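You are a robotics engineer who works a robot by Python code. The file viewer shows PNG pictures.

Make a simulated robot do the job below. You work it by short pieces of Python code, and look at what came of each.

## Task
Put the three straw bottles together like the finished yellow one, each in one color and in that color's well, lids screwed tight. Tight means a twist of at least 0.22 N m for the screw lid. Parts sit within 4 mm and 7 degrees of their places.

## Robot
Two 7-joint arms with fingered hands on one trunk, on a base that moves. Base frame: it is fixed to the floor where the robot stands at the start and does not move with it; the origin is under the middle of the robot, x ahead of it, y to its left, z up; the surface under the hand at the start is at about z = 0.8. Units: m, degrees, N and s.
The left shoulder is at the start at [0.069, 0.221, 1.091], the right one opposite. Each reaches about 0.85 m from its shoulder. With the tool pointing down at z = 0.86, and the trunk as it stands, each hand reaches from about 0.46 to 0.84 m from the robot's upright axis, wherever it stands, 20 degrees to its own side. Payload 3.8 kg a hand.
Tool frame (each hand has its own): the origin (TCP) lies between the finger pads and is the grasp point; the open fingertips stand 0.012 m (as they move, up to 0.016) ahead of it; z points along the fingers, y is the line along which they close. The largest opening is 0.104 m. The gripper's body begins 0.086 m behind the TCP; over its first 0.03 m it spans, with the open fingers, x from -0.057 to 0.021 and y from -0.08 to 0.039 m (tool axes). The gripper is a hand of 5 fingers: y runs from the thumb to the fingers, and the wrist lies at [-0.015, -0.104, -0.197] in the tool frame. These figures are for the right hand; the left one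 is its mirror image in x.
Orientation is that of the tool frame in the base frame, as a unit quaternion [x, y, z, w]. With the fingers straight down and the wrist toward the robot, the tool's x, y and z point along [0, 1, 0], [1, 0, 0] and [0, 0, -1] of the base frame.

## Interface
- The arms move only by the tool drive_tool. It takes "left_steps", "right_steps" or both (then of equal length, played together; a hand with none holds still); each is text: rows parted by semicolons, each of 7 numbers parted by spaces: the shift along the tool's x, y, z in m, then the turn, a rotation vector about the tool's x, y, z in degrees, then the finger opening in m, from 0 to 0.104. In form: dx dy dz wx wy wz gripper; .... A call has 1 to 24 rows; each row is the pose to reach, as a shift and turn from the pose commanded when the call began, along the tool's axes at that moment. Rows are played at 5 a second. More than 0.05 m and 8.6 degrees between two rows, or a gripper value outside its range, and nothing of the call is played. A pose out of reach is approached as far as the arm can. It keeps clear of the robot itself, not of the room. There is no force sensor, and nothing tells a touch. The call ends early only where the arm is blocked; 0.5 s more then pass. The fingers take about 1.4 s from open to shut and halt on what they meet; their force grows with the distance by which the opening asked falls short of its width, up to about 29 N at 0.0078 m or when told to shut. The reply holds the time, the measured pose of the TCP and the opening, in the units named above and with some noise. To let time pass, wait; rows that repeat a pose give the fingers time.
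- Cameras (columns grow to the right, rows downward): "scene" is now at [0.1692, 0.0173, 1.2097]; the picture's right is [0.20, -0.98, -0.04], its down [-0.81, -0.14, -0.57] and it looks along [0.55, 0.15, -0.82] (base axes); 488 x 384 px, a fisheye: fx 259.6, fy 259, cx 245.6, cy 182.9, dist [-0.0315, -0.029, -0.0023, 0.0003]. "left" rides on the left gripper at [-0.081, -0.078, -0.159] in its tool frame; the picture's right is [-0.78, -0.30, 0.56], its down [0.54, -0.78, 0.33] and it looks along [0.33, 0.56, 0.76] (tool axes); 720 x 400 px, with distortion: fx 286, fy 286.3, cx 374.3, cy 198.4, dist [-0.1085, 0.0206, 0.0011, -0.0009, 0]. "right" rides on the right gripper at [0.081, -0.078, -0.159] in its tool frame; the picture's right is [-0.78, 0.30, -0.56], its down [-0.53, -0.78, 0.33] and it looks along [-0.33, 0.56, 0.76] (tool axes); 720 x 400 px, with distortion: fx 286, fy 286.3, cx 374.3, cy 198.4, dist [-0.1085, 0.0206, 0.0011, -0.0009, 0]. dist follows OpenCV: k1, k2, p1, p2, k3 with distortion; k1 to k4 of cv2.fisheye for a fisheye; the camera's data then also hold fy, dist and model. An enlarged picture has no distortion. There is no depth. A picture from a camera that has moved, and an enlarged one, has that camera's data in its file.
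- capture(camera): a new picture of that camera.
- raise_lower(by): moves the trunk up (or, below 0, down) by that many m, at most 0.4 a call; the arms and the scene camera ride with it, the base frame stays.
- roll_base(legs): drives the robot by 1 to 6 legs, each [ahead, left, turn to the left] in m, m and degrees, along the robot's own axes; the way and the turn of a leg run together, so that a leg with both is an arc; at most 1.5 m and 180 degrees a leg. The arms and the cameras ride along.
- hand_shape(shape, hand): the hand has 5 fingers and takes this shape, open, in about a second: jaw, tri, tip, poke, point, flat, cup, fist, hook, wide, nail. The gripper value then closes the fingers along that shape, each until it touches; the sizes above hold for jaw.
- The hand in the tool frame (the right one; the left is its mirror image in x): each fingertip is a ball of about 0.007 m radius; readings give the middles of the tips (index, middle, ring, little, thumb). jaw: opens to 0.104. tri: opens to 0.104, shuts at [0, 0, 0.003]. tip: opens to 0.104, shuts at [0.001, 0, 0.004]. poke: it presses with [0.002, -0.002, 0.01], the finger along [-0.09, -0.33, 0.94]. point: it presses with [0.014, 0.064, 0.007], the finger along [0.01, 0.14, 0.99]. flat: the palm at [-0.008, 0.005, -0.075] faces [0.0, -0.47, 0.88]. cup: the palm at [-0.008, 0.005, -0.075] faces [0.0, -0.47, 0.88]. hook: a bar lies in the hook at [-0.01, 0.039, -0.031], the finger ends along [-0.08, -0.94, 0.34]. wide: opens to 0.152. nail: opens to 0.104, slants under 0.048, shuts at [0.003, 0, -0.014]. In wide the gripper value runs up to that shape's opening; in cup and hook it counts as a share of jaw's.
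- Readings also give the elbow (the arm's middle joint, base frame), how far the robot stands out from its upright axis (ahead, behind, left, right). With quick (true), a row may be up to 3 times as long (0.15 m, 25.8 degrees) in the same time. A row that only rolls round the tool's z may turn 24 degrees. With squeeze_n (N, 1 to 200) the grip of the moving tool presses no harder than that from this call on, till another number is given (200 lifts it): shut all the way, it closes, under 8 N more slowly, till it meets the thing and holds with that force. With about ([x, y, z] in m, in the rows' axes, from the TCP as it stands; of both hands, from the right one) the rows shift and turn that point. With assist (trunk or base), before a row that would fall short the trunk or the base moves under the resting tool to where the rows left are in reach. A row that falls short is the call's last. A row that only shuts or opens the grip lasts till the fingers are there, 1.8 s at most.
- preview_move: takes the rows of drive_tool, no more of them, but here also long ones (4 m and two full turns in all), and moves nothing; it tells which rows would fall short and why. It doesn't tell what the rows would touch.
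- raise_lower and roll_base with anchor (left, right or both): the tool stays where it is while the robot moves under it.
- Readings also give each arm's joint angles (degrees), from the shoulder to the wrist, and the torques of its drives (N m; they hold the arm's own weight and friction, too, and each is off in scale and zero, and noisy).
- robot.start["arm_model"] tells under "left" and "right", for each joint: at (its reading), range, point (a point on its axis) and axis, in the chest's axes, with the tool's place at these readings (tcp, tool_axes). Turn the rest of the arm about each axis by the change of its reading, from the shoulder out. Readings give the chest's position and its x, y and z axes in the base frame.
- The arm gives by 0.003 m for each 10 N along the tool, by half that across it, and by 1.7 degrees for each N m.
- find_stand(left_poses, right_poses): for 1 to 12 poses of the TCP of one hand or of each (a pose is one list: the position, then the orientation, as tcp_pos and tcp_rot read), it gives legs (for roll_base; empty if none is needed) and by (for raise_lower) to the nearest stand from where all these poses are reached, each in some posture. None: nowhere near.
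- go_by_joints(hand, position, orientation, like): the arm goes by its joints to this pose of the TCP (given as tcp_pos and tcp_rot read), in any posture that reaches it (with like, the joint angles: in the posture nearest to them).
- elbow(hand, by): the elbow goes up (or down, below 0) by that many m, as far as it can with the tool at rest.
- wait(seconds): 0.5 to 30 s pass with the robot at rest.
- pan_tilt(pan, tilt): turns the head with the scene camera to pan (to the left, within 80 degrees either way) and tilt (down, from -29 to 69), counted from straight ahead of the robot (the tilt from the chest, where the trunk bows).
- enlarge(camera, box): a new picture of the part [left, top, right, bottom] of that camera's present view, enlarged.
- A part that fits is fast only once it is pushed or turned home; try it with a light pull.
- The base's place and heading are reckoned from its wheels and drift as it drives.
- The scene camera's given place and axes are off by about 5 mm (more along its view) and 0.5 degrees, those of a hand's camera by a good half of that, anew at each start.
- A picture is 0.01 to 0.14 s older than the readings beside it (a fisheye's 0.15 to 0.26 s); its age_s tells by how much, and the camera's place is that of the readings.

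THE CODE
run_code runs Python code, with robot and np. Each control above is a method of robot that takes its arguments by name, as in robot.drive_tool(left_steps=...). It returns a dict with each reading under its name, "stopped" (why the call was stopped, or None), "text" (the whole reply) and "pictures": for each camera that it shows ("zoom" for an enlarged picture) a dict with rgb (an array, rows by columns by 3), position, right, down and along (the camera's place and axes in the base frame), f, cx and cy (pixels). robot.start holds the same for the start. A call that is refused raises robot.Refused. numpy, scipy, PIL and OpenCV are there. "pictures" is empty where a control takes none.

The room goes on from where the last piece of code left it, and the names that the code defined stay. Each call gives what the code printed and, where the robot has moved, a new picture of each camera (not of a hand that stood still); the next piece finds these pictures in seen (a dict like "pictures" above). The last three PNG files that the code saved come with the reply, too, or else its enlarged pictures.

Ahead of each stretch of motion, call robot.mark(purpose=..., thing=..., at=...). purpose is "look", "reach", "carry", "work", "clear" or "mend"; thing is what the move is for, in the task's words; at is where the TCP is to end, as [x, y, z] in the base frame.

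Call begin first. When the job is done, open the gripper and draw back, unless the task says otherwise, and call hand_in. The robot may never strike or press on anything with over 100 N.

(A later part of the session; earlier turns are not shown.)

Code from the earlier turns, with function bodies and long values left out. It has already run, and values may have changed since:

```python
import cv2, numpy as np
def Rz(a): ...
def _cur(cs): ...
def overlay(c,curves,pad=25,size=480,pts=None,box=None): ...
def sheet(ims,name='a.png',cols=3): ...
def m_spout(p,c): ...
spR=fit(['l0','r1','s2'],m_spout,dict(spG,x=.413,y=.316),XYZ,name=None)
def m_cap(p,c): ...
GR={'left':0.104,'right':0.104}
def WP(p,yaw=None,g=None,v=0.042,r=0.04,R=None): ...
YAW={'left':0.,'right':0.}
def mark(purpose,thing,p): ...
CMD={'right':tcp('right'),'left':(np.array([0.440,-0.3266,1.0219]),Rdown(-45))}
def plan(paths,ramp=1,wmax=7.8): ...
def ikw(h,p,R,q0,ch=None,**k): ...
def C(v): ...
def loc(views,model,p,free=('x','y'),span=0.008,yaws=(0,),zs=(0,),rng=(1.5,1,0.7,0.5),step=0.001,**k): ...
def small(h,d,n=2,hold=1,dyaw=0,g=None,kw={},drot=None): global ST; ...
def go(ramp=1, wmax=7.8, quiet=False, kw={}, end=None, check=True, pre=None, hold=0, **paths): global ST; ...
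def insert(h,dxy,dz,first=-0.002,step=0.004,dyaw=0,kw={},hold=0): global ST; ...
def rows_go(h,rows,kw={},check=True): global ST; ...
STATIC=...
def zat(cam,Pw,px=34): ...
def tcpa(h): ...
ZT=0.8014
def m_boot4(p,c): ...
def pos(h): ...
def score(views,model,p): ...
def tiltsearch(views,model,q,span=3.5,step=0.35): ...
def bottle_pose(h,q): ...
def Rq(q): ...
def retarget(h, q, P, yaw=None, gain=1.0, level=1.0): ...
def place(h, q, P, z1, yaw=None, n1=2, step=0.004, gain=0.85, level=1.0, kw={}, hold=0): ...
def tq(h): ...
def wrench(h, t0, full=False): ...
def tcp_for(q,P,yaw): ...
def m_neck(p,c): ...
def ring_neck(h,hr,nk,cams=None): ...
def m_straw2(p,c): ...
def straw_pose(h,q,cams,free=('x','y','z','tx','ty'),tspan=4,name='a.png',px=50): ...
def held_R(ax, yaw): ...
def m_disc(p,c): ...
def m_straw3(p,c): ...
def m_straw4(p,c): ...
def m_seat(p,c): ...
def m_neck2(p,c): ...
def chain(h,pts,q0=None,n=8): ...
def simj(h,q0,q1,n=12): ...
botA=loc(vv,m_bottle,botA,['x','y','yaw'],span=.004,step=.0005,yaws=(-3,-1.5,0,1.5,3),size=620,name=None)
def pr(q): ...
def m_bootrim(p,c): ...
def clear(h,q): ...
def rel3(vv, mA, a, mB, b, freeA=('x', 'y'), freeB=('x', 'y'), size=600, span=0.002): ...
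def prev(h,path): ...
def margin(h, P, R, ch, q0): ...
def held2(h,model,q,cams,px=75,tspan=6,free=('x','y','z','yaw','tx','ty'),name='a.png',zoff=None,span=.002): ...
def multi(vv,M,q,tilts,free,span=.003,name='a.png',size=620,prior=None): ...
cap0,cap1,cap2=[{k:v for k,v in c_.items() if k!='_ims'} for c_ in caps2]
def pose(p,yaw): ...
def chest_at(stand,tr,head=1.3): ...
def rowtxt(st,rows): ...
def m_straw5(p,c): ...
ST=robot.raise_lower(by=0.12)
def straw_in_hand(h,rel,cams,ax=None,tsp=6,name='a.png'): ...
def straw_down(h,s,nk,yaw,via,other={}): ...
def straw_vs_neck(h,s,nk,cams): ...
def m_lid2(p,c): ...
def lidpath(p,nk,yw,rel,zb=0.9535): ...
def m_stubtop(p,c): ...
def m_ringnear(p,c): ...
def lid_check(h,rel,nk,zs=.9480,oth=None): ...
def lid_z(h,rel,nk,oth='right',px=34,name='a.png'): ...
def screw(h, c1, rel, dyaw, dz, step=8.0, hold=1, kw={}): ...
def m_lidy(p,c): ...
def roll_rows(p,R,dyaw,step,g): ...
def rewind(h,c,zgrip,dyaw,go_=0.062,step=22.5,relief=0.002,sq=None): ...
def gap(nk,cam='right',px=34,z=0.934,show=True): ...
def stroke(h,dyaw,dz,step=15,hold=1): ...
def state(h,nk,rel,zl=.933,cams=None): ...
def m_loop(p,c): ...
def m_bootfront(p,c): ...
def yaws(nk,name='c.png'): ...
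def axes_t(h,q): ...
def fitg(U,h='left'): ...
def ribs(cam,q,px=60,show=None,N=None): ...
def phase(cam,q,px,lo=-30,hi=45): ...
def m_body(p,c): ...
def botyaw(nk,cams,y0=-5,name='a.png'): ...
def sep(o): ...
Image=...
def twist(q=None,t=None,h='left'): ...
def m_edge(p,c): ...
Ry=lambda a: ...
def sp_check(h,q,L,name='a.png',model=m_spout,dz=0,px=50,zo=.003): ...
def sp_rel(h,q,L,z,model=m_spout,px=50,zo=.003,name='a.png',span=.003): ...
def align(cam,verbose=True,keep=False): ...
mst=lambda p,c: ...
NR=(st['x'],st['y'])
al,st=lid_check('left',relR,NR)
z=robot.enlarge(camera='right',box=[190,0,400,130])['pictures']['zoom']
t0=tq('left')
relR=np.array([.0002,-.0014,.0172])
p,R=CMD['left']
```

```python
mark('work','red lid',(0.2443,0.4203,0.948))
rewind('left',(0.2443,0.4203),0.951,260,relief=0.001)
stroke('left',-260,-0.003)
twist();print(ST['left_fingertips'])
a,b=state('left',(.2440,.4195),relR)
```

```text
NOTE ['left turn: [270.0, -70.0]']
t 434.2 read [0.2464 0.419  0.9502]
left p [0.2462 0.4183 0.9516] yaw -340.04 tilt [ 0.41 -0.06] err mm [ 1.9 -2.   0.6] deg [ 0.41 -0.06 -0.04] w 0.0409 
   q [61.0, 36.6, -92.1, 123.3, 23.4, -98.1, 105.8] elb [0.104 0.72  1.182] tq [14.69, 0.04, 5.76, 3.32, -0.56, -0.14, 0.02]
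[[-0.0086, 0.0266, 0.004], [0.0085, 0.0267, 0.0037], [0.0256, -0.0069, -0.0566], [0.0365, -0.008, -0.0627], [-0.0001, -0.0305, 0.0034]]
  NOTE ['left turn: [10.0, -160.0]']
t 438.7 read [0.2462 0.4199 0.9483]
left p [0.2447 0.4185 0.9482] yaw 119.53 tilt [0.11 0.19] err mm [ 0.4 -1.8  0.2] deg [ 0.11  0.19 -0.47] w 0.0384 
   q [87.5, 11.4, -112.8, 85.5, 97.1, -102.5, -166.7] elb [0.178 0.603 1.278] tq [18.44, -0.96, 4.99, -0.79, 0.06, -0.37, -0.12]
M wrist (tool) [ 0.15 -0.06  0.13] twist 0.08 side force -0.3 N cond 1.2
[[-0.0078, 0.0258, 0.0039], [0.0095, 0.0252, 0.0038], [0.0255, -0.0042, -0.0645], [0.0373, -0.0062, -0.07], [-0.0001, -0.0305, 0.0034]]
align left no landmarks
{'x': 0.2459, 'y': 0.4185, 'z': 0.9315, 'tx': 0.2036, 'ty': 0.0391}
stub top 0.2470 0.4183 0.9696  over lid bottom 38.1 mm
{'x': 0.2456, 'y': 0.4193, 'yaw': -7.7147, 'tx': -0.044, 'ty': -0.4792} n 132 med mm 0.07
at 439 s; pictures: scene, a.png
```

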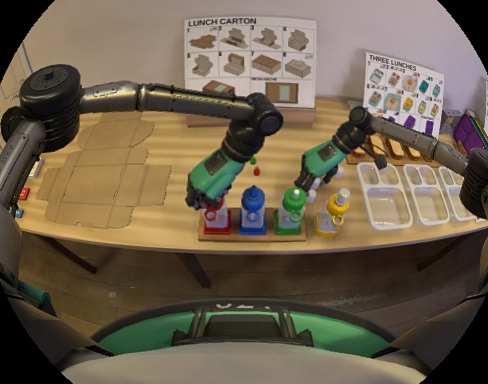

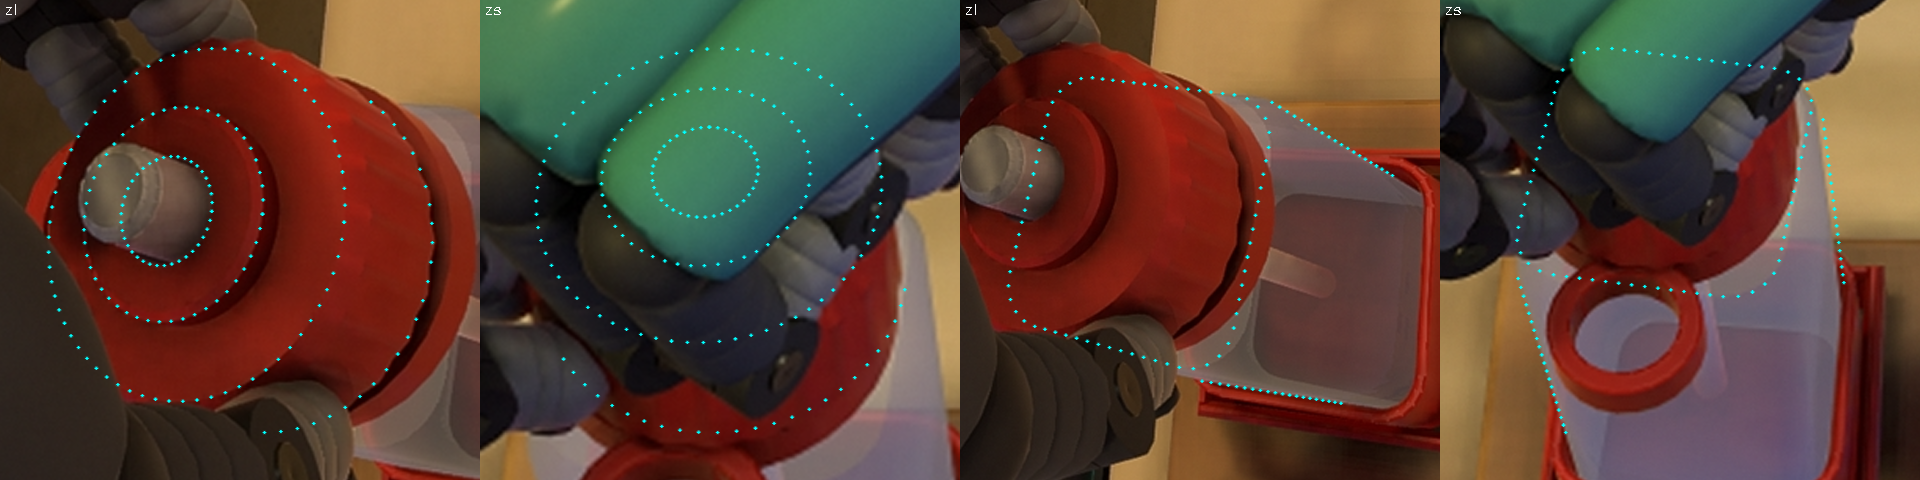

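```python
mark('work','red lid',(0.2440,0.4205,0.9465))
rewind('left',(0.2440,0.4205),0.949,260,relief=0.001)
stroke('left',-200,-0.0025)
twist();print(ST['left_fingertips'])
a,b=state('left',(.2440,.4195),relR)
```

```text
NOTE ['left turn: [270.0, -70.0]']
t 444.8 read [0.2441 0.419  0.9485]
left p [0.2432 0.4194 0.9495] yaw -339.97 tilt [0.27 0.13] err mm [-0.8 -1.1  0.5] deg [0.27 0.13 0.03] w 0.0408 
   q [55.0, 36.6, -87.1, 123.3, 19.7, -99.4, 102.2] elb [0.089 0.722 1.164] tq [14.31, -0.13, 5.71, 3.42, -0.62, -0.07, -0.01]
[[-0.0096, 0.0263, 0.0041], [0.0102, 0.0266, 0.0042], [0.0253, -0.0068, -0.0569], [0.0377, -0.0076, -0.0625], [-0.0001, -0.0305, 0.0034]]
  NOTE ['left turn: [70.0, -270.0]']
t 448.6 read [0.244  0.4197 0.9473]
left p [0.2442 0.4187 0.9465] yaw 180.02 tilt [ 0.24 -0.11] err mm [ 0.2 -1.8  0. ] deg [ 0.24 -0.11  0.02] w 0.0377 
   q [78.2, 22.0, -99.9, 78.5, 111.6, -94.4, -124.9] elb [0.16  0.657 1.243] tq [20.18, -0.3, 5.6, 0.23, 0.17, -0.49, -0.15]
M wrist (tool) [ 0.17 -0.33  0.36] twist 0.18 side force -1.7 N cond 1.1
[[-0.0075, 0.0254, 0.0049], [0.0084, 0.0253, 0.0041], [0.0248, -0.0034, -0.0649], [0.0367, -0.0048, -0.0711], [-0.0029, -0.0288, 0.0018]]
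{'x': 0.2476, 'y': 0.4202, 'z': 0.9304, 'tx': -0.3277, 'ty': 0.4113}
stub top 0.2484 0.4200 0.9691  over lid bottom 38.7 mm
{'x': 0.2437, 'y': 0.4199, 'yaw': -4.8281, 'tx': -0.2233, 'ty': -0.071} n 145 med mm 0.10
at 449 s; pictures: scene, left, a.png
```

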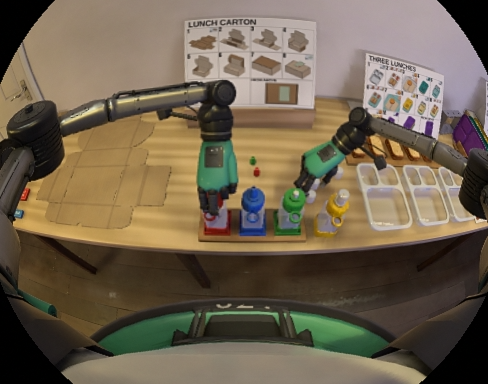

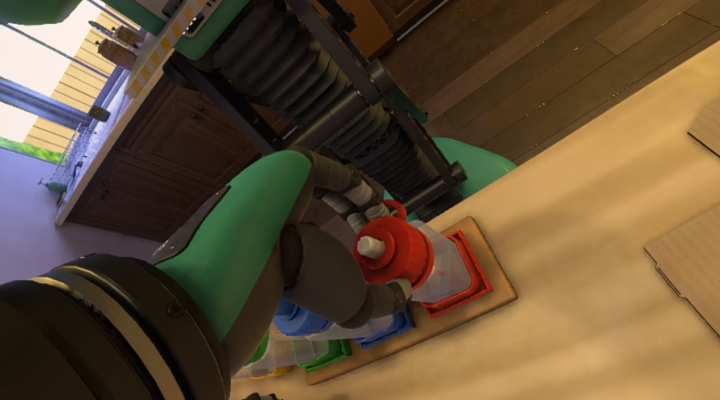

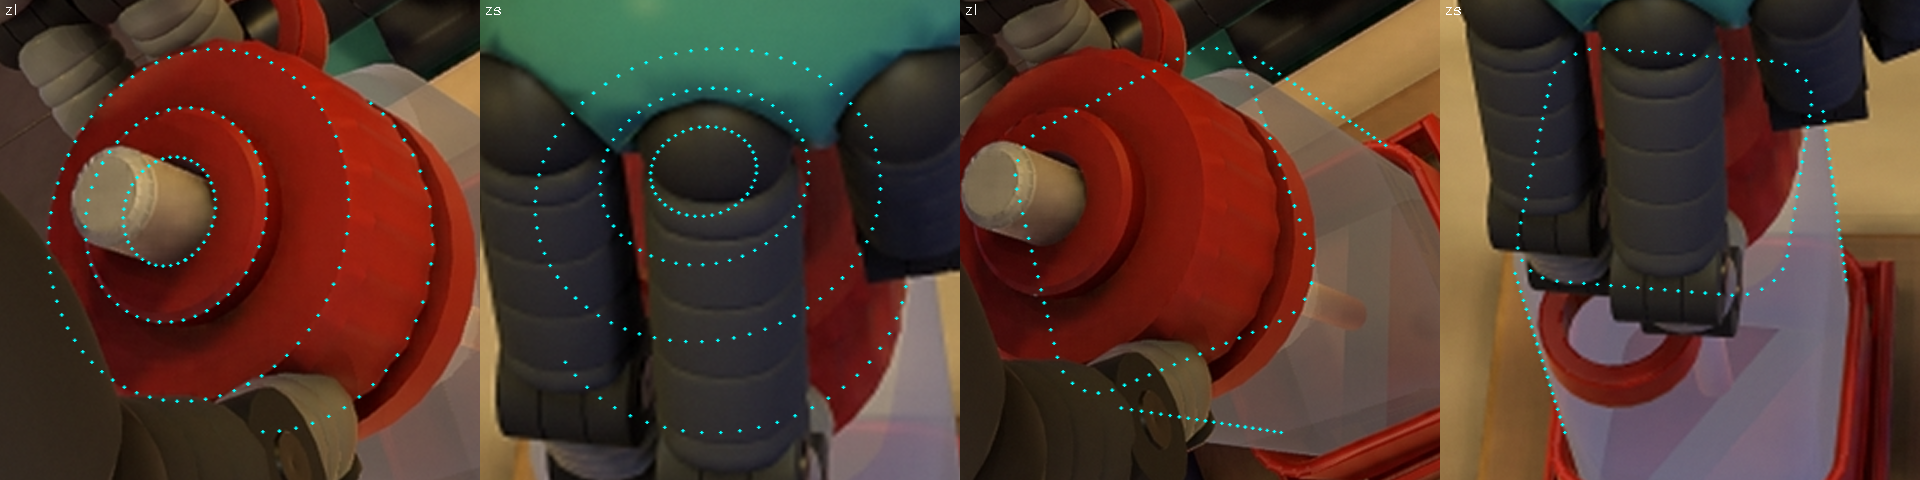

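```python
stroke('left',-20,0,step=7)
twist();print(ST['left_fingertips'])
a,b=state('left',(.2440,.4195),relR)
```

```text
NOTE ['left turn: [50.0, -290.0]']
t 449.8 read [0.2442 0.4204 0.947 ]
left p [0.2423 0.4183 0.9478] yaw -199.68 tilt [-0.13 -0.1 ] err mm [-1.7 -2.2  1.3] deg [-0.13 -0.1   0.32] w 0.0381 
   q [79.8, 17.6, -102.7, 77.9, 106.9, -100.2, -139.1] elb [0.165 0.632 1.248] tq [20.5, 0.03, 5.99, 0.59, -0.03, -0.81, -0.33]
M wrist (tool) [-0.01 -0.43  0.67] twist 0.44 side force -2.2 N cond 1.2
[[-0.0075, 0.0254, 0.0049], [0.0084, 0.0253, 0.0041], [0.0248, -0.0034, -0.0649], [0.0367, -0.0048, -0.0711], [-0.0031, -0.0296, 0.0029]]
align left no landmarks
{'x': 0.2444, 'y': 0.4206, 'z': 0.9307, 'tx': -0.4376, 'ty': 0.3949}
stub top 0.2449 0.4205 0.9693  over lid bottom 38.6 mm
{'x': 0.2454, 'y': 0.4198, 'yaw': -3.6253, 'tx': -0.5538, 'ty': -0.3923} n 145 med mm 0.08
at 450 s; pictures: scene, left, a.png
```

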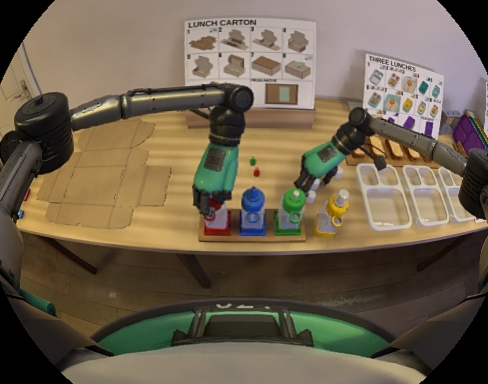

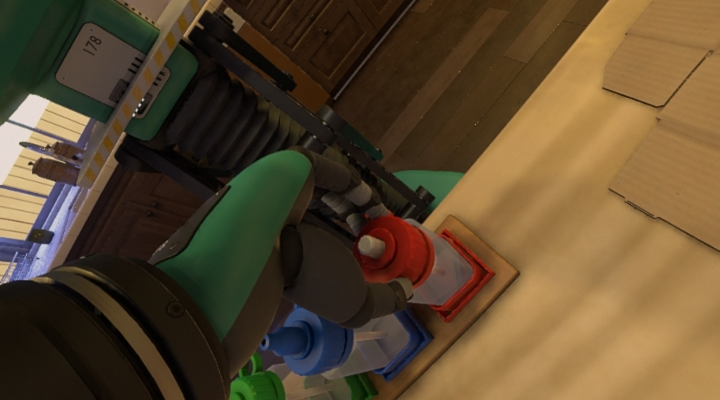

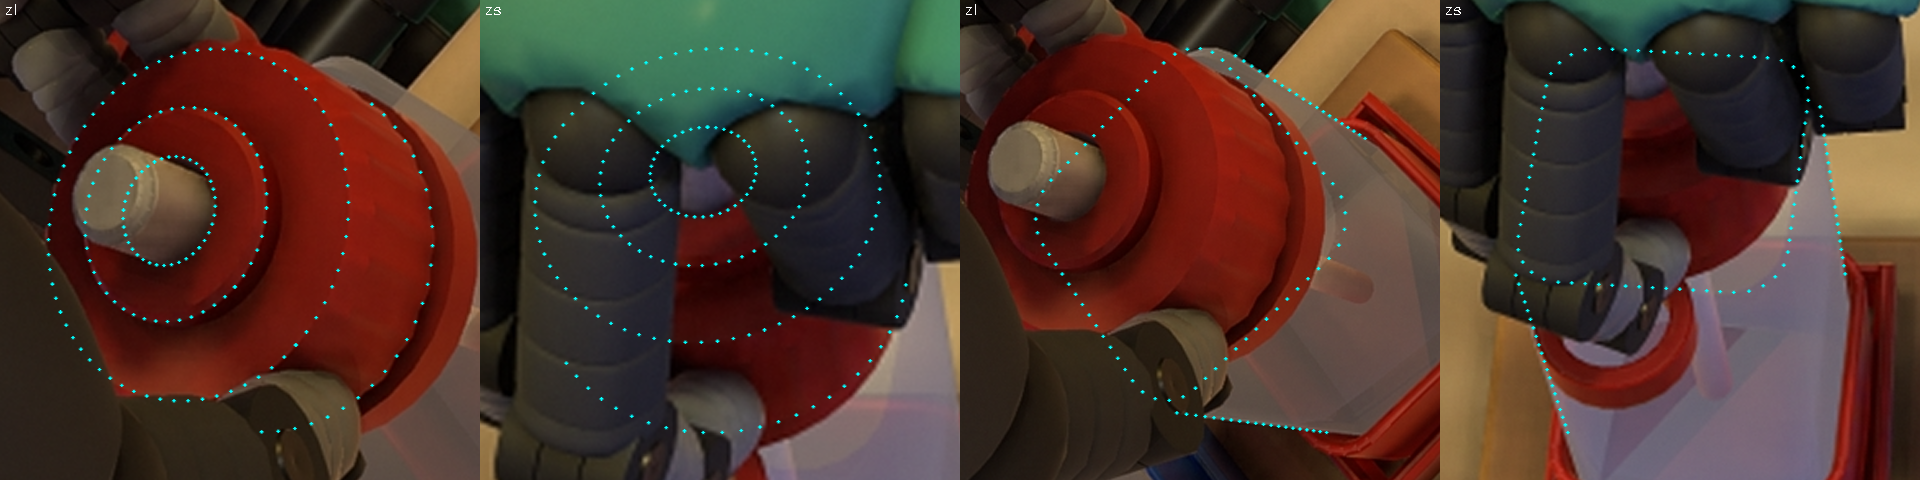

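```python
stroke('left',-6,0,step=3)
twist();print(ST['left_fingertips'])
b=botyaw((.2440,.4195),dict(scene=24,left=70),y0=-6)
```

```text
NOTE ['left turn: [40.0, -290.0]']
t 450.5 read [0.244  0.4203 0.9468]
left p [0.2424 0.4189 0.9469] yaw -205.01 tilt [-0.07 -0.16] err mm [-1.6 -1.6  0.4] deg [-0.08 -0.16  0.99] w 0.0383 
   q [80.0, 16.6, -103.2, 78.3, 105.1, -101.5, -142.9] elb [0.169 0.628 1.248] tq [21.11, -1.16, 5.95, 0.46, -0.06, -0.81, -0.55]
M wrist (tool) [-0.   -0.31  0.85] twist 0.69 side force -1.6 N cond 1.2
[[-0.0075, 0.0254, 0.0049], [0.0084, 0.0253, 0.0041], [0.0248, -0.0034, -0.0649], [0.0367, -0.0048, -0.0711], [-0.0031, -0.0296, 0.0029]]
align left no landmarks
{'x': 0.2448, 'y': 0.4203, 'yaw': -5.7876, 'tx': -0.2779, 'ty': -0.1411} n 119 med mm 0.08
at 451 s; pictures: scene, left, a.png
```

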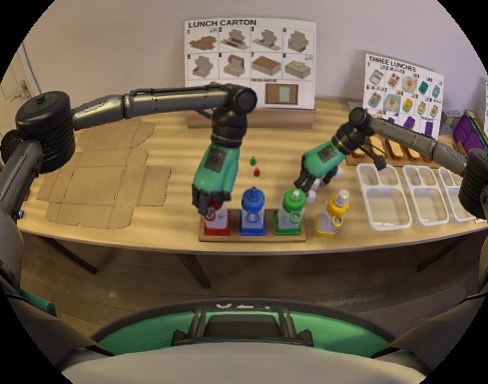

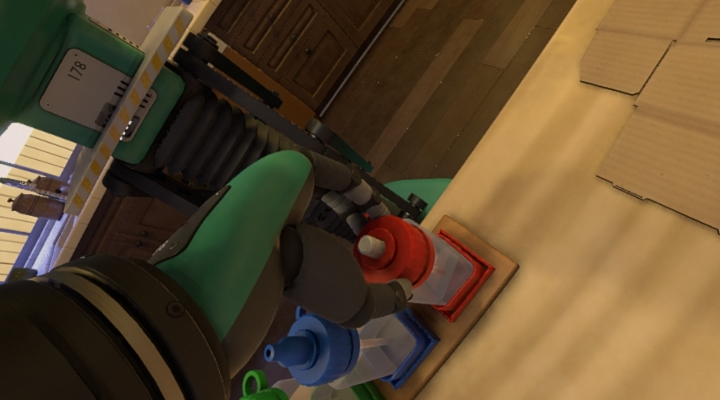

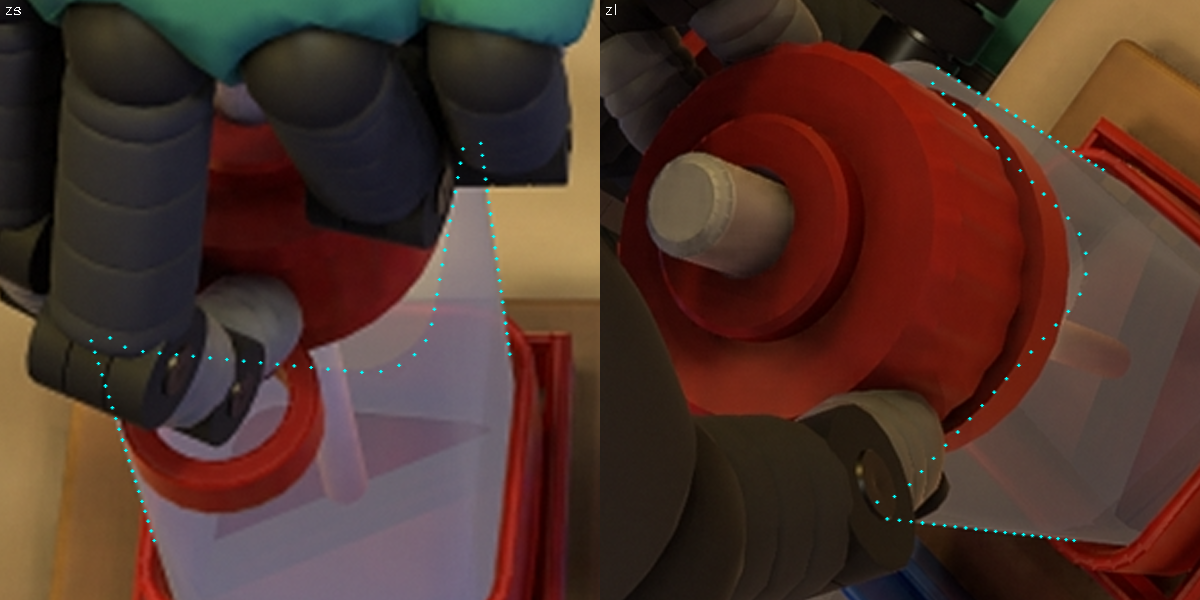

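```python
stroke('left',19,0,step=7)
twist();print(ST['left_fingertips'])
NRb=(.2440,.4198)
b=botyaw(NRb,dict(scene=24,left=70),y0=-3)
r,bo=yaws(NRb)
```

```text
NOTE ['left turn: [60.0, -270.0]']
t 451.8 read [0.2459 0.4191 0.946 ]
left p [0.2446 0.4192 0.9459] yaw -187.01 tilt [0.18 0.16] err mm [ 0.6 -1.3 -0.6] deg [ 0.18  0.16 -0.01] w 0.0376 
   q [79.4, 20.1, -101.5, 77.7, 111.0, -96.8, -130.3] elb [0.164 0.642 1.246] tq [20.26, -0.85, 6.53, 0.46, 0.23, -0.29, -0.14]
M wrist (tool) [ 0.21 -0.14  0.21] twist 0.12 side force -0.7 N cond 1.1
[[-0.0092, 0.024, 0.0037], [0.0082, 0.0262, 0.0037], [0.0248, -0.0034, -0.0649], [0.0367, -0.0048, -0.0711], [0.0055, -0.029, 0.0032]]
{'x': 0.2449, 'y': 0.4185, 'yaw': -0.809, 'tx': 0.3496, 'ty': 0.0503} n 88 med mm 0.07
ring 0.2461 0.4195 yaw 177.0 | boot 0.2446 0.4198 yaw -2.7
at 452 s; pictures: scene, left, a.png, c.png
```

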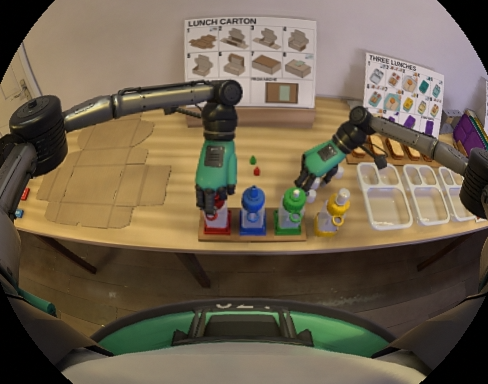

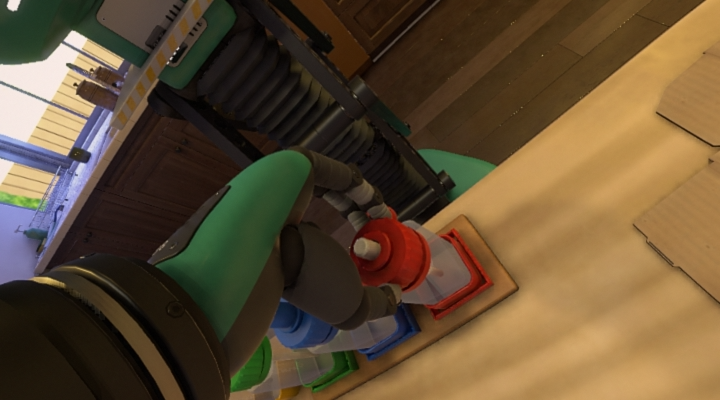

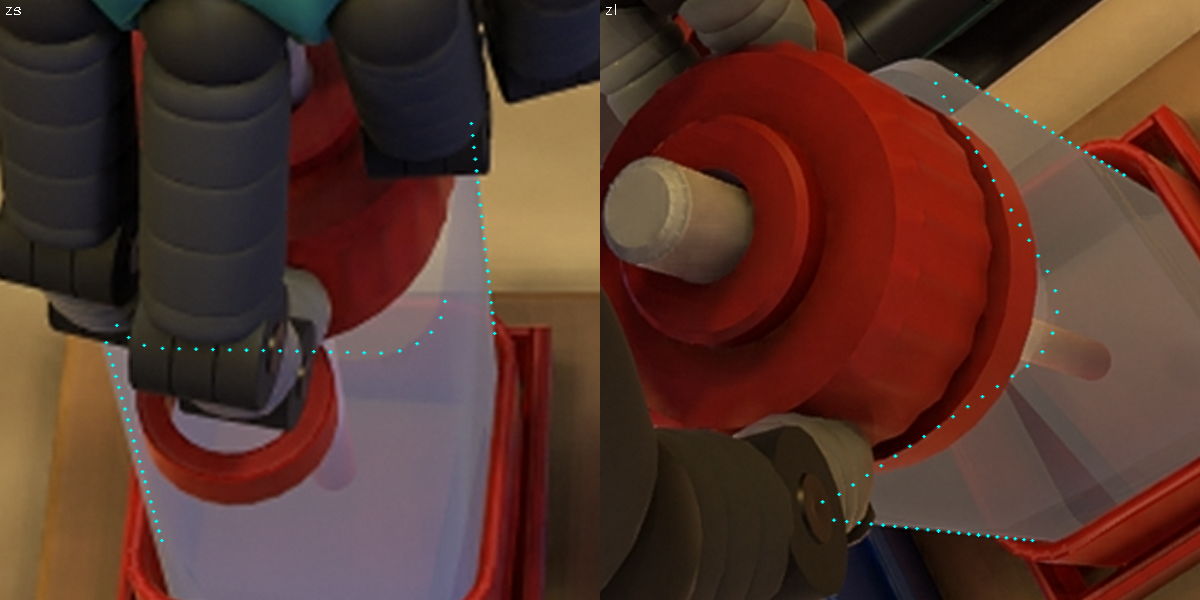

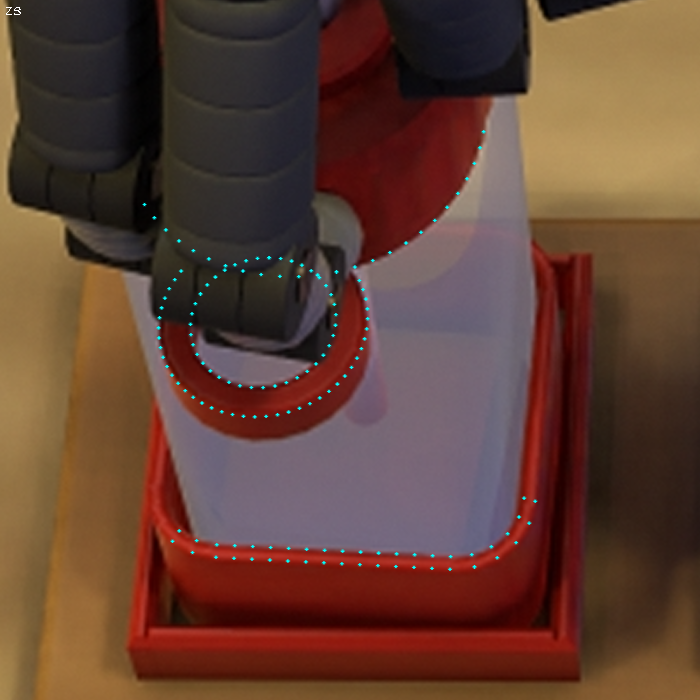

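```python
align('right');align('scene',False)
P,R=tcpa('right')
vv=[zat('right',[cap2['x'],cap2['y'],ZT+.015],30)]
c2=loc(vv,m_cap,cap2,['x','y'],span=.003,step=.0005,size=600,name=None);ims=list(c2['_ims'])
print('tcpa',P,'CMD',CMD['right'][0],'cap-tcp',np.array([c2['x'],c2['y'],ZT])-P)
c1=loc([zat('right',[cap1['x'],cap1['y'],ZT+.015],30)],m_cap,cap1,['x','y'],span=.003,step=.0005,size=600,name=None);sheet(ims+c1['_ims'])
print(YAW)
p,R=CMD['left'];hR=np.array([spR['x'],spR['y'],.856])
pathL=[WP(p+[0,0,.045],YAW['left']+6,v=.025,r=.015),WP([.33,.385,1.02],-130,g=0.031,r=.04),WP([hR[0]-.004,hR[1]+.008,.95],-78,r=.04),WP(hR,-72,v=.03)]
g0=dict(GR);GR['left']=0.062
o=plan(dict(left=pathL));GR.update(g0)
q_=np.array(ST['left_joint angles'],float)
for r in o['left'][1]:
    q_,ok=ikw('left',r[0],r[1],q_);c=clear('left',q_);print(np.round(r[0],3),round(r[3]),r[2],ok,np.round(q_),c[2]['R'],c[2]['B'])
print(prev('left',pathL),prev('left',pathL+[WP(hR-[0,0,.041],-72)]))
```

```text
align right mm [ 1.06 -2.81  0.  ] deg [ 0.087  0.03  -0.025] nA 0 {'spG': 2.9, 'spR': 3.6, 'yel2': 0.1, 'cap1': 0.1, 'cap2': 0.2}
{'x': 0.325, 'y': 0.1666} n 70 med mm 0.06
tcpa [0.324  0.1681 0.864 ] CMD [0.325  0.1667 0.863 ] cap-tcp [ 0.001  -0.0015 -0.0626]
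{'x': 0.37, 'y': 0.1485} n 51 med mm 0.10
{'left': np.float64(-187.0), 'right': np.float64(112.0)}
[0.244 0.42  0.958] -185 0.062 True [  80.   22. -101.   80.  112.  -97. -128.] (0.202, 0.173) (0.21, 0.221)
[0.245 0.42  0.983] -182 0.062 True [  82.   23.  -99.   82.  114.  -97. -124.] (0.224, 0.193) (0.234, 0.239)
[0.255 0.416 0.995] -174 0.031 True [  83.   24.  -98.   80.  117.  -96. -119.] (0.239, 0.206) (0.252, 0.251)
[0.268 0.411 0.999] -167 0.031 True [  83.   24.  -97.   78.  118.  -94. -115.] (0.248, 0.211) (0.263, 0.257)
[0.28  0.405 1.004] -159 0.031 True [  83.   24.  -96.   75.  120.  -92. -110.] (0.256, 0.215) (0.274, 0.26)
[0.293 0.4   1.008] -152 0.031 True [  83.   24.  -95.   74.  121.  -89. -106.] (0.263, 0.218) (0.284, 0.263)
[0.306 0.395 1.011] -144 0.031 True [  83.   24.  -94.   72.  122.  -86. -101.] (0.269, 0.22) (0.293, 0.263)
[0.318 0.389 1.012] -137 0.031 True [ 82.  24. -94.  71. 122. -83. -96.] (0.272, 0.218) (0.299, 0.261)
[0.33  0.382 1.011] -129 0.031 True [ 82.  24. -93.  70. 122. -79. -91.] (0.273, 0.214) (0.301, 0.255)
[0.342 0.375 1.007] -122 0.031 True [ 82.  24. -93.  69. 122. -74. -85.] (0.271, 0.207) (0.299, 0.245)
[0.353 0.367 0.999] -114 0.031 True [ 81.  24. -94.  68. 121. -69. -80.] (0.265, 0.196) (0.294, 0.231)
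[0.365 0.358 0.989] -107 0.031 True [ 80.  23. -94.  67. 120. -64. -74.] (0.256, 0.183) (0.285, 0.215)
[0.376 0.349 0.979] -100 0.031 True [ 80.  22. -95.  67. 119. -59. -68.] (0.247, 0.171) (0.275, 0.198)
[0.387 0.341 0.969] -92 0.031 True [ 80.  21. -97.  66. 117. -53. -61.] (0.237, 0.161) (0.264, 0.181)
[0.398 0.332 0.954] -85 0.031 True [ 79.  20. -99.  65. 115. -48. -54.] (0.224, 0.148) (0.25, 0.161)
[0.408 0.323 0.928] -78 0.031 True [  77.   17. -101.   62.  113.  -42.  -48.] (0.201, 0.129) (0.226, 0.132)
[0.41  0.32  0.899] -75 0.031 True [  74.   15. -101.   58.  113.  -39.  -47.] (0.177, 0.107) (0.205, 0.106)
[0.412 0.317 0.87 ] -73 0.031 True [  71.   12. -101.   53.  113.  -37.  -49.] (0.154, 0.089) (0.186, 0.083)
[0.412 0.316 0.856] -72 0.031 True [  69.   11. -101.   50.  113.  -36.  -50.] (0.142, 0.083) (0.177, 0.073)
(19, 'every row is in reach') (20, 'every row is in reach')
at 452 s; pictures: scene, a.png
```

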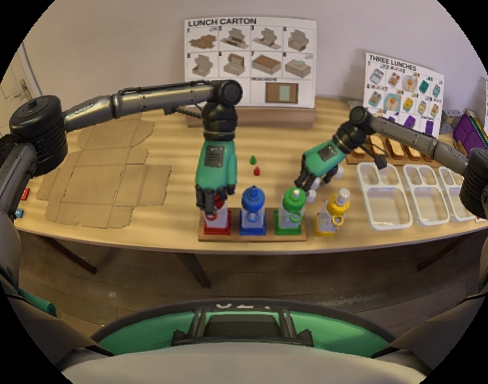

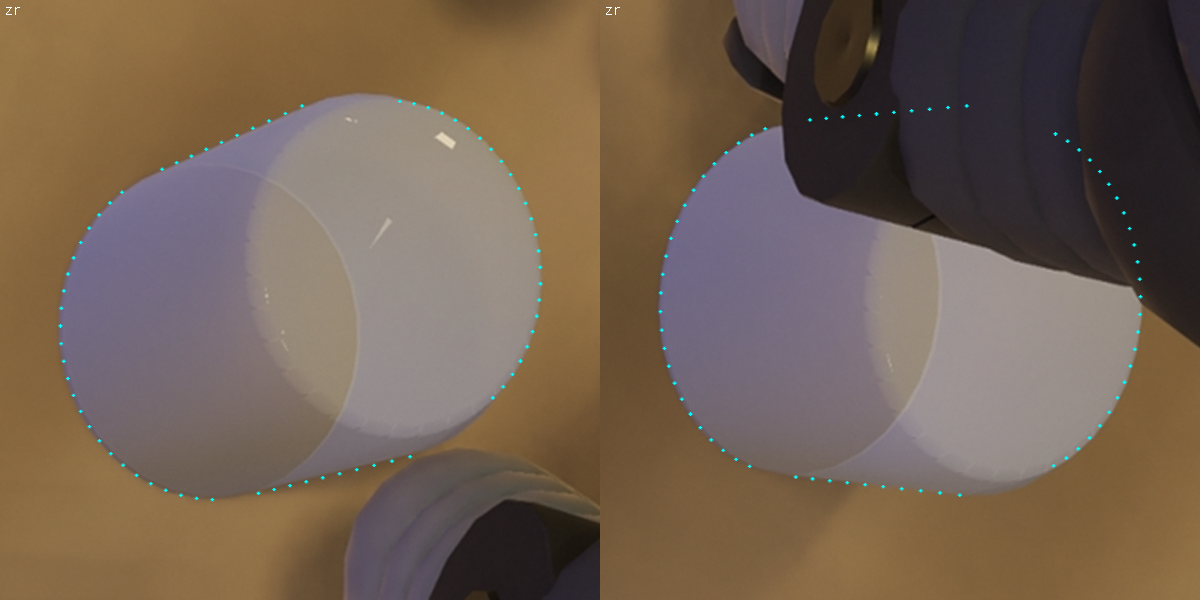

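```python
p,R=CMD['left'];R1=Rz(np.radians(2.5))@R
mark('clear','red lid',p+[0,0,.045])
rows_go('left',[(p,R1,0),(p,R1,0),(p,R1,.062)]);YAW['left']+=2.5
pr_,Rr=CMD['right'];pathR=[WP(pr_+[.001,-.0014,-.015],112,v=.01,r=.003),WP(pr_+[.001,-.0014,-.0405],112,v=.006)]
mark('reach','red spout and clear cap',hR)
go(left=pathL,right=pathR,end={'right':0},hold=1,kw=dict(squeeze_n=12));STATIC.pop('cap2',None)
print(ST['left_fingertips'],ST['right_fingertips'])
```

```text
NOTE ['left turn: [60.0, -270.0]']
t 453.9 read [0.2454 0.42   0.9457]
left p [0.2456 0.418  0.9472] yaw -184.55 tilt [0.06 0.08] err mm [ 1.6 -2.5  0.7] deg [ 0.06  0.08 -0.05] w 0.0606 
   q [79.2, 20.9, -101.0, 78.0, 111.4, -96.0, -128.6] elb [0.16  0.651 1.245] tq [21.0, -0.3, 6.01, 0.47, 0.45, -0.52, -0.05]
  NOTE ['left turn: [20.0, -10.0]', 'right turn: [50.0, -80.0]']
t 459.6 21 rows
left p [0.4122 0.3169 0.8556] yaw -72.04 tilt [0.08 0.02] err mm [ 0.1  0.7 -0.4] deg [ 0.08  0.02 -0.04] w 0.0318 
   q [68.5, 10.6, -99.8, 49.2, 112.1, -36.3, -50.5] elb [0.153 0.596 1.196] tq [23.35, -1.42, 5.67, 1.21, 0.17, 0.5, -0.06]
right p [0.3247 0.1648 0.8229] yaw 112.04 tilt [0.18 0.29] err mm [-1.3 -0.5  0.4] deg [0.19 0.29 0.04] w 0.0187 
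   q [61.9, 36.6, -93.1, 58.0, 121.6, -65.2, -106.4] elb [ 0.113 -0.02   1.189] tq [17.12, 2.57, 4.18, -0.58, 0.71, -0.33, 0.16]
[[-0.0088, 0.0238, 0.0043], [0.0088, 0.0236, 0.0037], [0.0249, -0.0081, -0.0555], [0.0359, -0.009, -0.0618], [-0.0005, -0.0233, 0.003]] [[0.0083, 0.0148, 0.004], [-0.0089, 0.0162, 0.0038], [-0.0257, -0.0075, -0.0564], [-0.036, -0.0074, -0.0637], [-0.0001, -0.0182, 0.0034]]
at 460 s; pictures: scene, right, left
```

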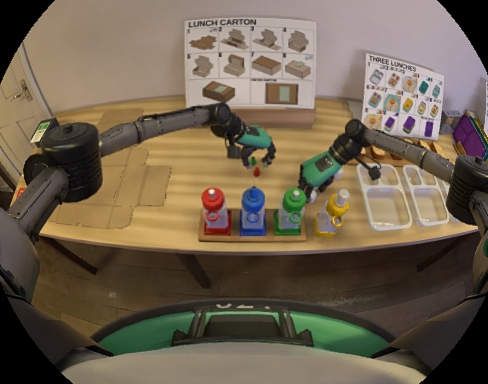

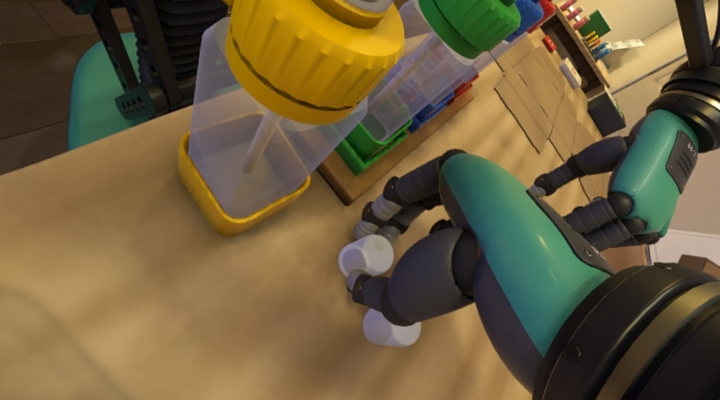

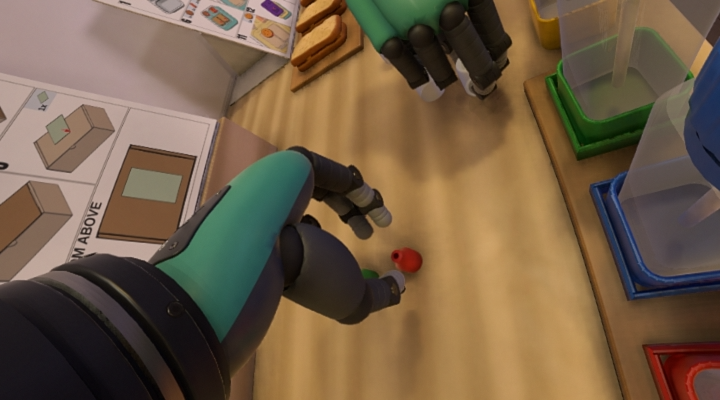

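```python
align('left');align('scene')
P,R=tcpa('left')
v=zat('left',[spR['x'],spR['y'],ZT+.015],30)
s=loc([v],m_spout,spR,['x','y'],span=.004,step=.0005,size=480,name=None);ims=list(s['_ims'])
print('tcpa',P,'CMD',CMD['left'][0],'spout-tcp',np.array([s['x'],s['y'],ZT])-P)
def survey(names=('R','B','G')):
    out={};ims=[]
    for nm in names:
        nk={'R':(.2445,.4195),'B':(.2445,.3307),'G':(.243,.241)}[nm]
        v=zat('scene',[*nk,.945],22)
        a=loc([v],m_lid2,dict(x=nk[0],y=nk[1],z=.9312,H=.025),['x','y'],span=.003,step=.0005,name=None,quiet=True,size=480);ims+=a.pop('_ims')
        v=zat('scene',[*nk,.88],24)
        r=loc([v],m_loop,dict(x=a['x'],y=a['y'],z=.9222,yaw=180),['x','y','yaw'],span=.002,step=.0005,yaws=(-9,-6,-3,0,3,6,9),name=None,quiet=True)
        bo=loc([v],m_bootfront,dict(x=.2440,y=nk[1],z=.8128,yaw=0),['x','y','yaw'],span=.002,step=.0005,yaws=(-4,-3,-2,-1,0,1,2,3,4),name=None,quiet=True,rng=(.6,.4))
        b=loc([v],m_body,dict(botA,x=a['x'],y=a['y'],z=.8165,yaw=0,z0=.032),['x','y','yaw'],span=.001,step=.0005,yaws=(-6,-4,-2,0,2,4,6),name=None,quiet=True)
        print(nm,'lid %.4f %.4f | ring %.4f %.4f yaw %.1f | boot %.4f %.4f yaw %.1f | bottle %.4f %.4f yaw %.1f'%(a['x'],a['y'],r['x'],r['y'],r['yaw'],bo['x'],bo['y'],bo['yaw'],b['x'],b['y'],b['yaw']))
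        ims.append(overlay(C(v),list(_cur(m_loop(r,C(v))))+list(_cur(m_bootfront(bo,C(v))))+list(_cur(m_body(b,C(v)))),size=480,pad=40));out[nm]=a
    return out,ims
LIDS,im2=survey();sheet(ims+im2,cols=4)
```

```text
align left mm [ 0.56  0.47 -0.98] deg [ 0.073  0.138 -0.234] nA 22 {'spR': 0.1, 'cap0': 0.4, 'cap1': 0.1}
align scene mm [-0.32 -0.23  0.08] deg [-0.025 -0.075 -0.12 ] nA 83 {'spG': 0.5, 'spR': 0.4, 'yel2': 0.3, 'cap0': 0.4, 'cap1': 0.9, 'LIDG': 0.1}
{'x': 0.4119, 'y': 0.3162} n 105 med mm 0.07
tcpa [0.4109 0.3175 0.8556] CMD [0.4122 0.3162 0.856 ] spout-tcp [ 0.0011 -0.0013 -0.0542]
R lid 0.2435 0.4191 | ring 0.2457 0.4207 yaw 181.4 | boot 0.2448 0.4191 yaw 0.3 | bottle 0.2441 0.4193 yaw 1.8
B lid 0.2435 0.3310 | ring 0.2439 0.3331 yaw 181.4 | boot 0.2456 0.3302 yaw 0.6 | bottle 0.2449 0.3301 yaw -3.0
G lid 0.2431 0.2409 | ring 0.2418 0.2423 yaw 184.1 | boot 0.2444 0.2400 yaw 2.1 | bottle 0.2436 0.2406 yaw 4.6
at 460 s; pictures: a.png
```

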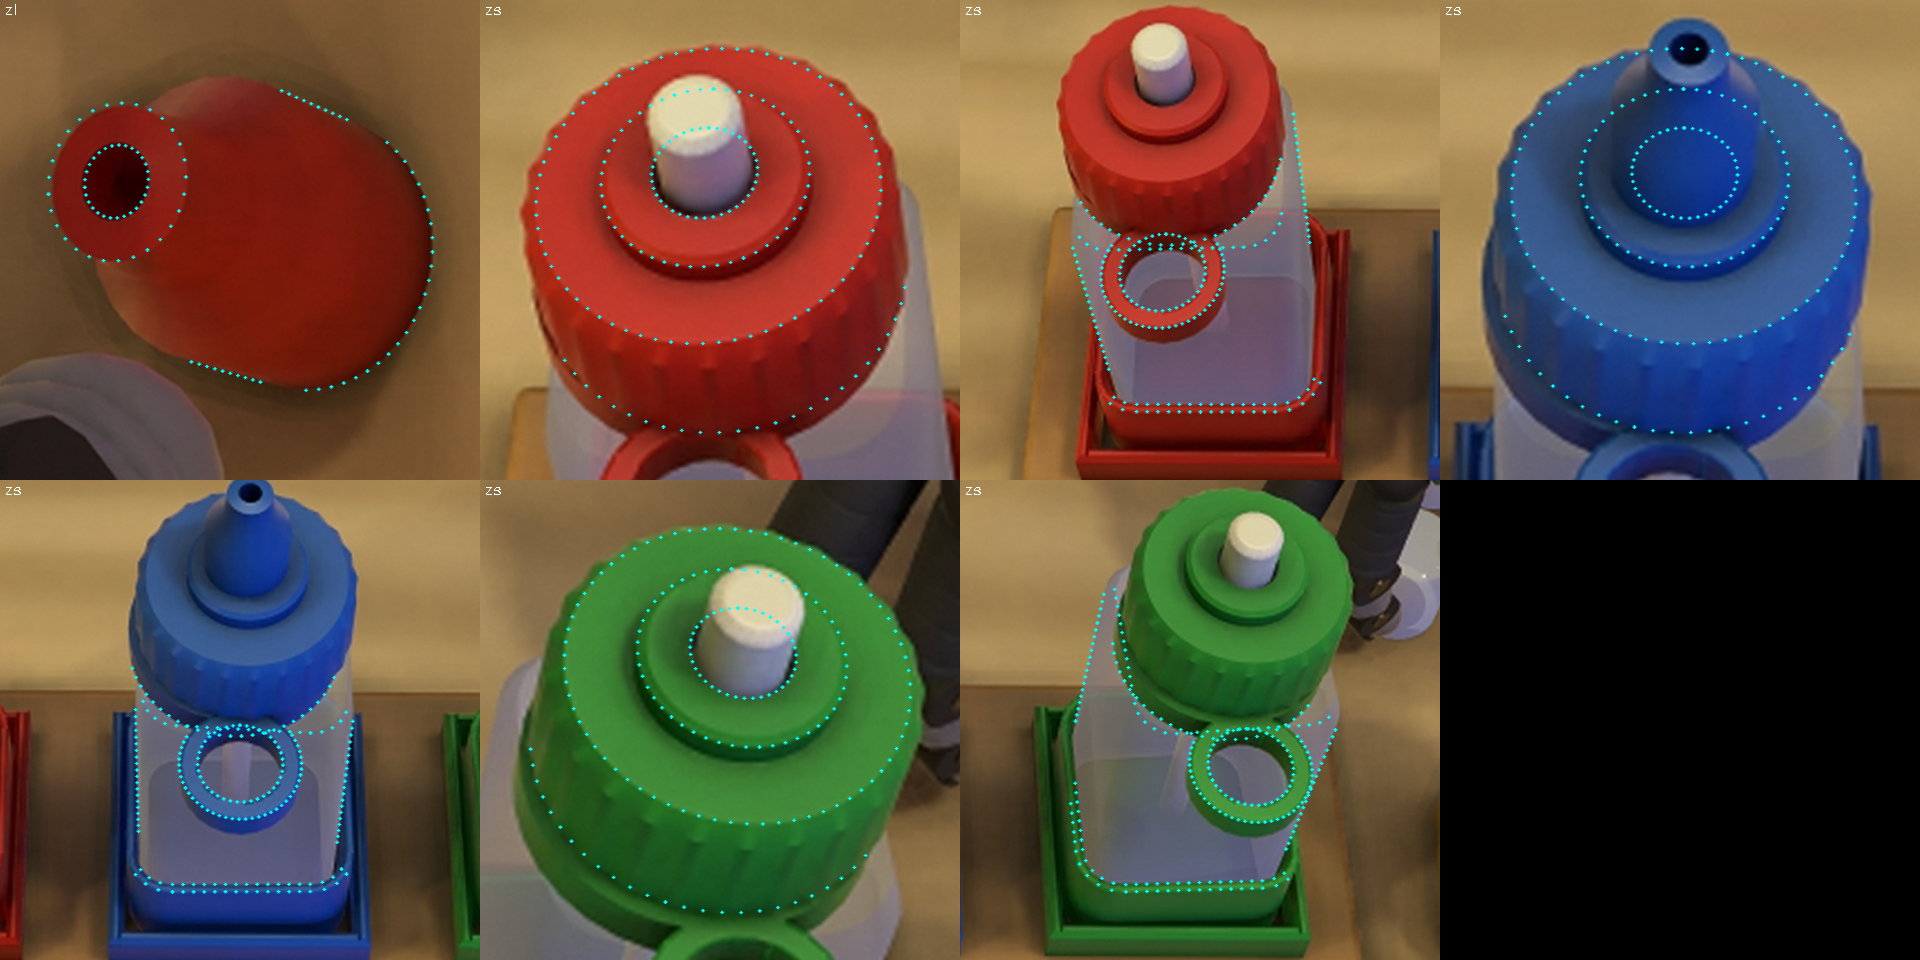

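```python
p,R=CMD['left'];d=np.array([.001,-.0012,0])
mark('reach','red spout',p+d+[0,0,-.0398])
rows=[(p+d*min(1,k/2)+[0,0,z],R,GR['left']) for k,z in enumerate((-.008,-.019,-.028,-.035,-.0398),1)]
rows+=[rows[-1],(rows[-1][0],R,0)]
rows_go('left',rows,dict(squeeze_n=12));print(ST['left_fingertips'])
STATIC.pop('spR',None)
align('left');align('scene',False)
P,R=tcpa('left');print('tcpa',P)
qR=held2('left',m_spout,dict(spR,x=P[0]-.0005,y=P[1]+.001,z=ZT,tx=0,ty=0),('left','scene'),px=35,tspan=8,free=('x','y','z','tx','ty'))
```

```text
NOTE ['left turn: [0.0, -10.0]']
t 462.7 read [0.4131 0.313  0.8149]
left p [0.413  0.3137 0.8156] yaw -72.00 tilt [0.2  0.05] err mm [-0.2 -1.3 -0.6] deg [ 0.2   0.05 -0.  ] w 0.0121 
   q [62.5, 3.9, -95.3, 35.6, 113.9, -37.7, -60.5] elb [0.142 0.561 1.166] tq [22.4, -2.28, 4.66, 1.06, 0.26, 0.39, -0.03]
[[-0.009, 0.0097, 0.0038], [0.0094, 0.0103, 0.0028], [0.0247, -0.0074, -0.0587], [0.0358, -0.008, -0.0661], [-0.0011, -0.0149, 0.0038]]
align left mm [-0.34  0.24 -1.1 ] deg [ 0.004 -0.03  -0.141] nA 14 {'spG': 4.7, 'cap0': 5.0, 'cap1': 1.2}
tcpa [0.4128 0.3143 0.8166]
{'x': 0.4125, 'y': 0.3157, 'z': 0.8017, 'tx': 0.9505, 'ty': -1.1056} n 187 med mm 0.11
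rel [ 0.0002 -0.0013  0.0149] axis in tool [-0.0243  0.0073 -0.9997] dyaw 71.89
at 463 s; pictures: scene, left, a.png
```

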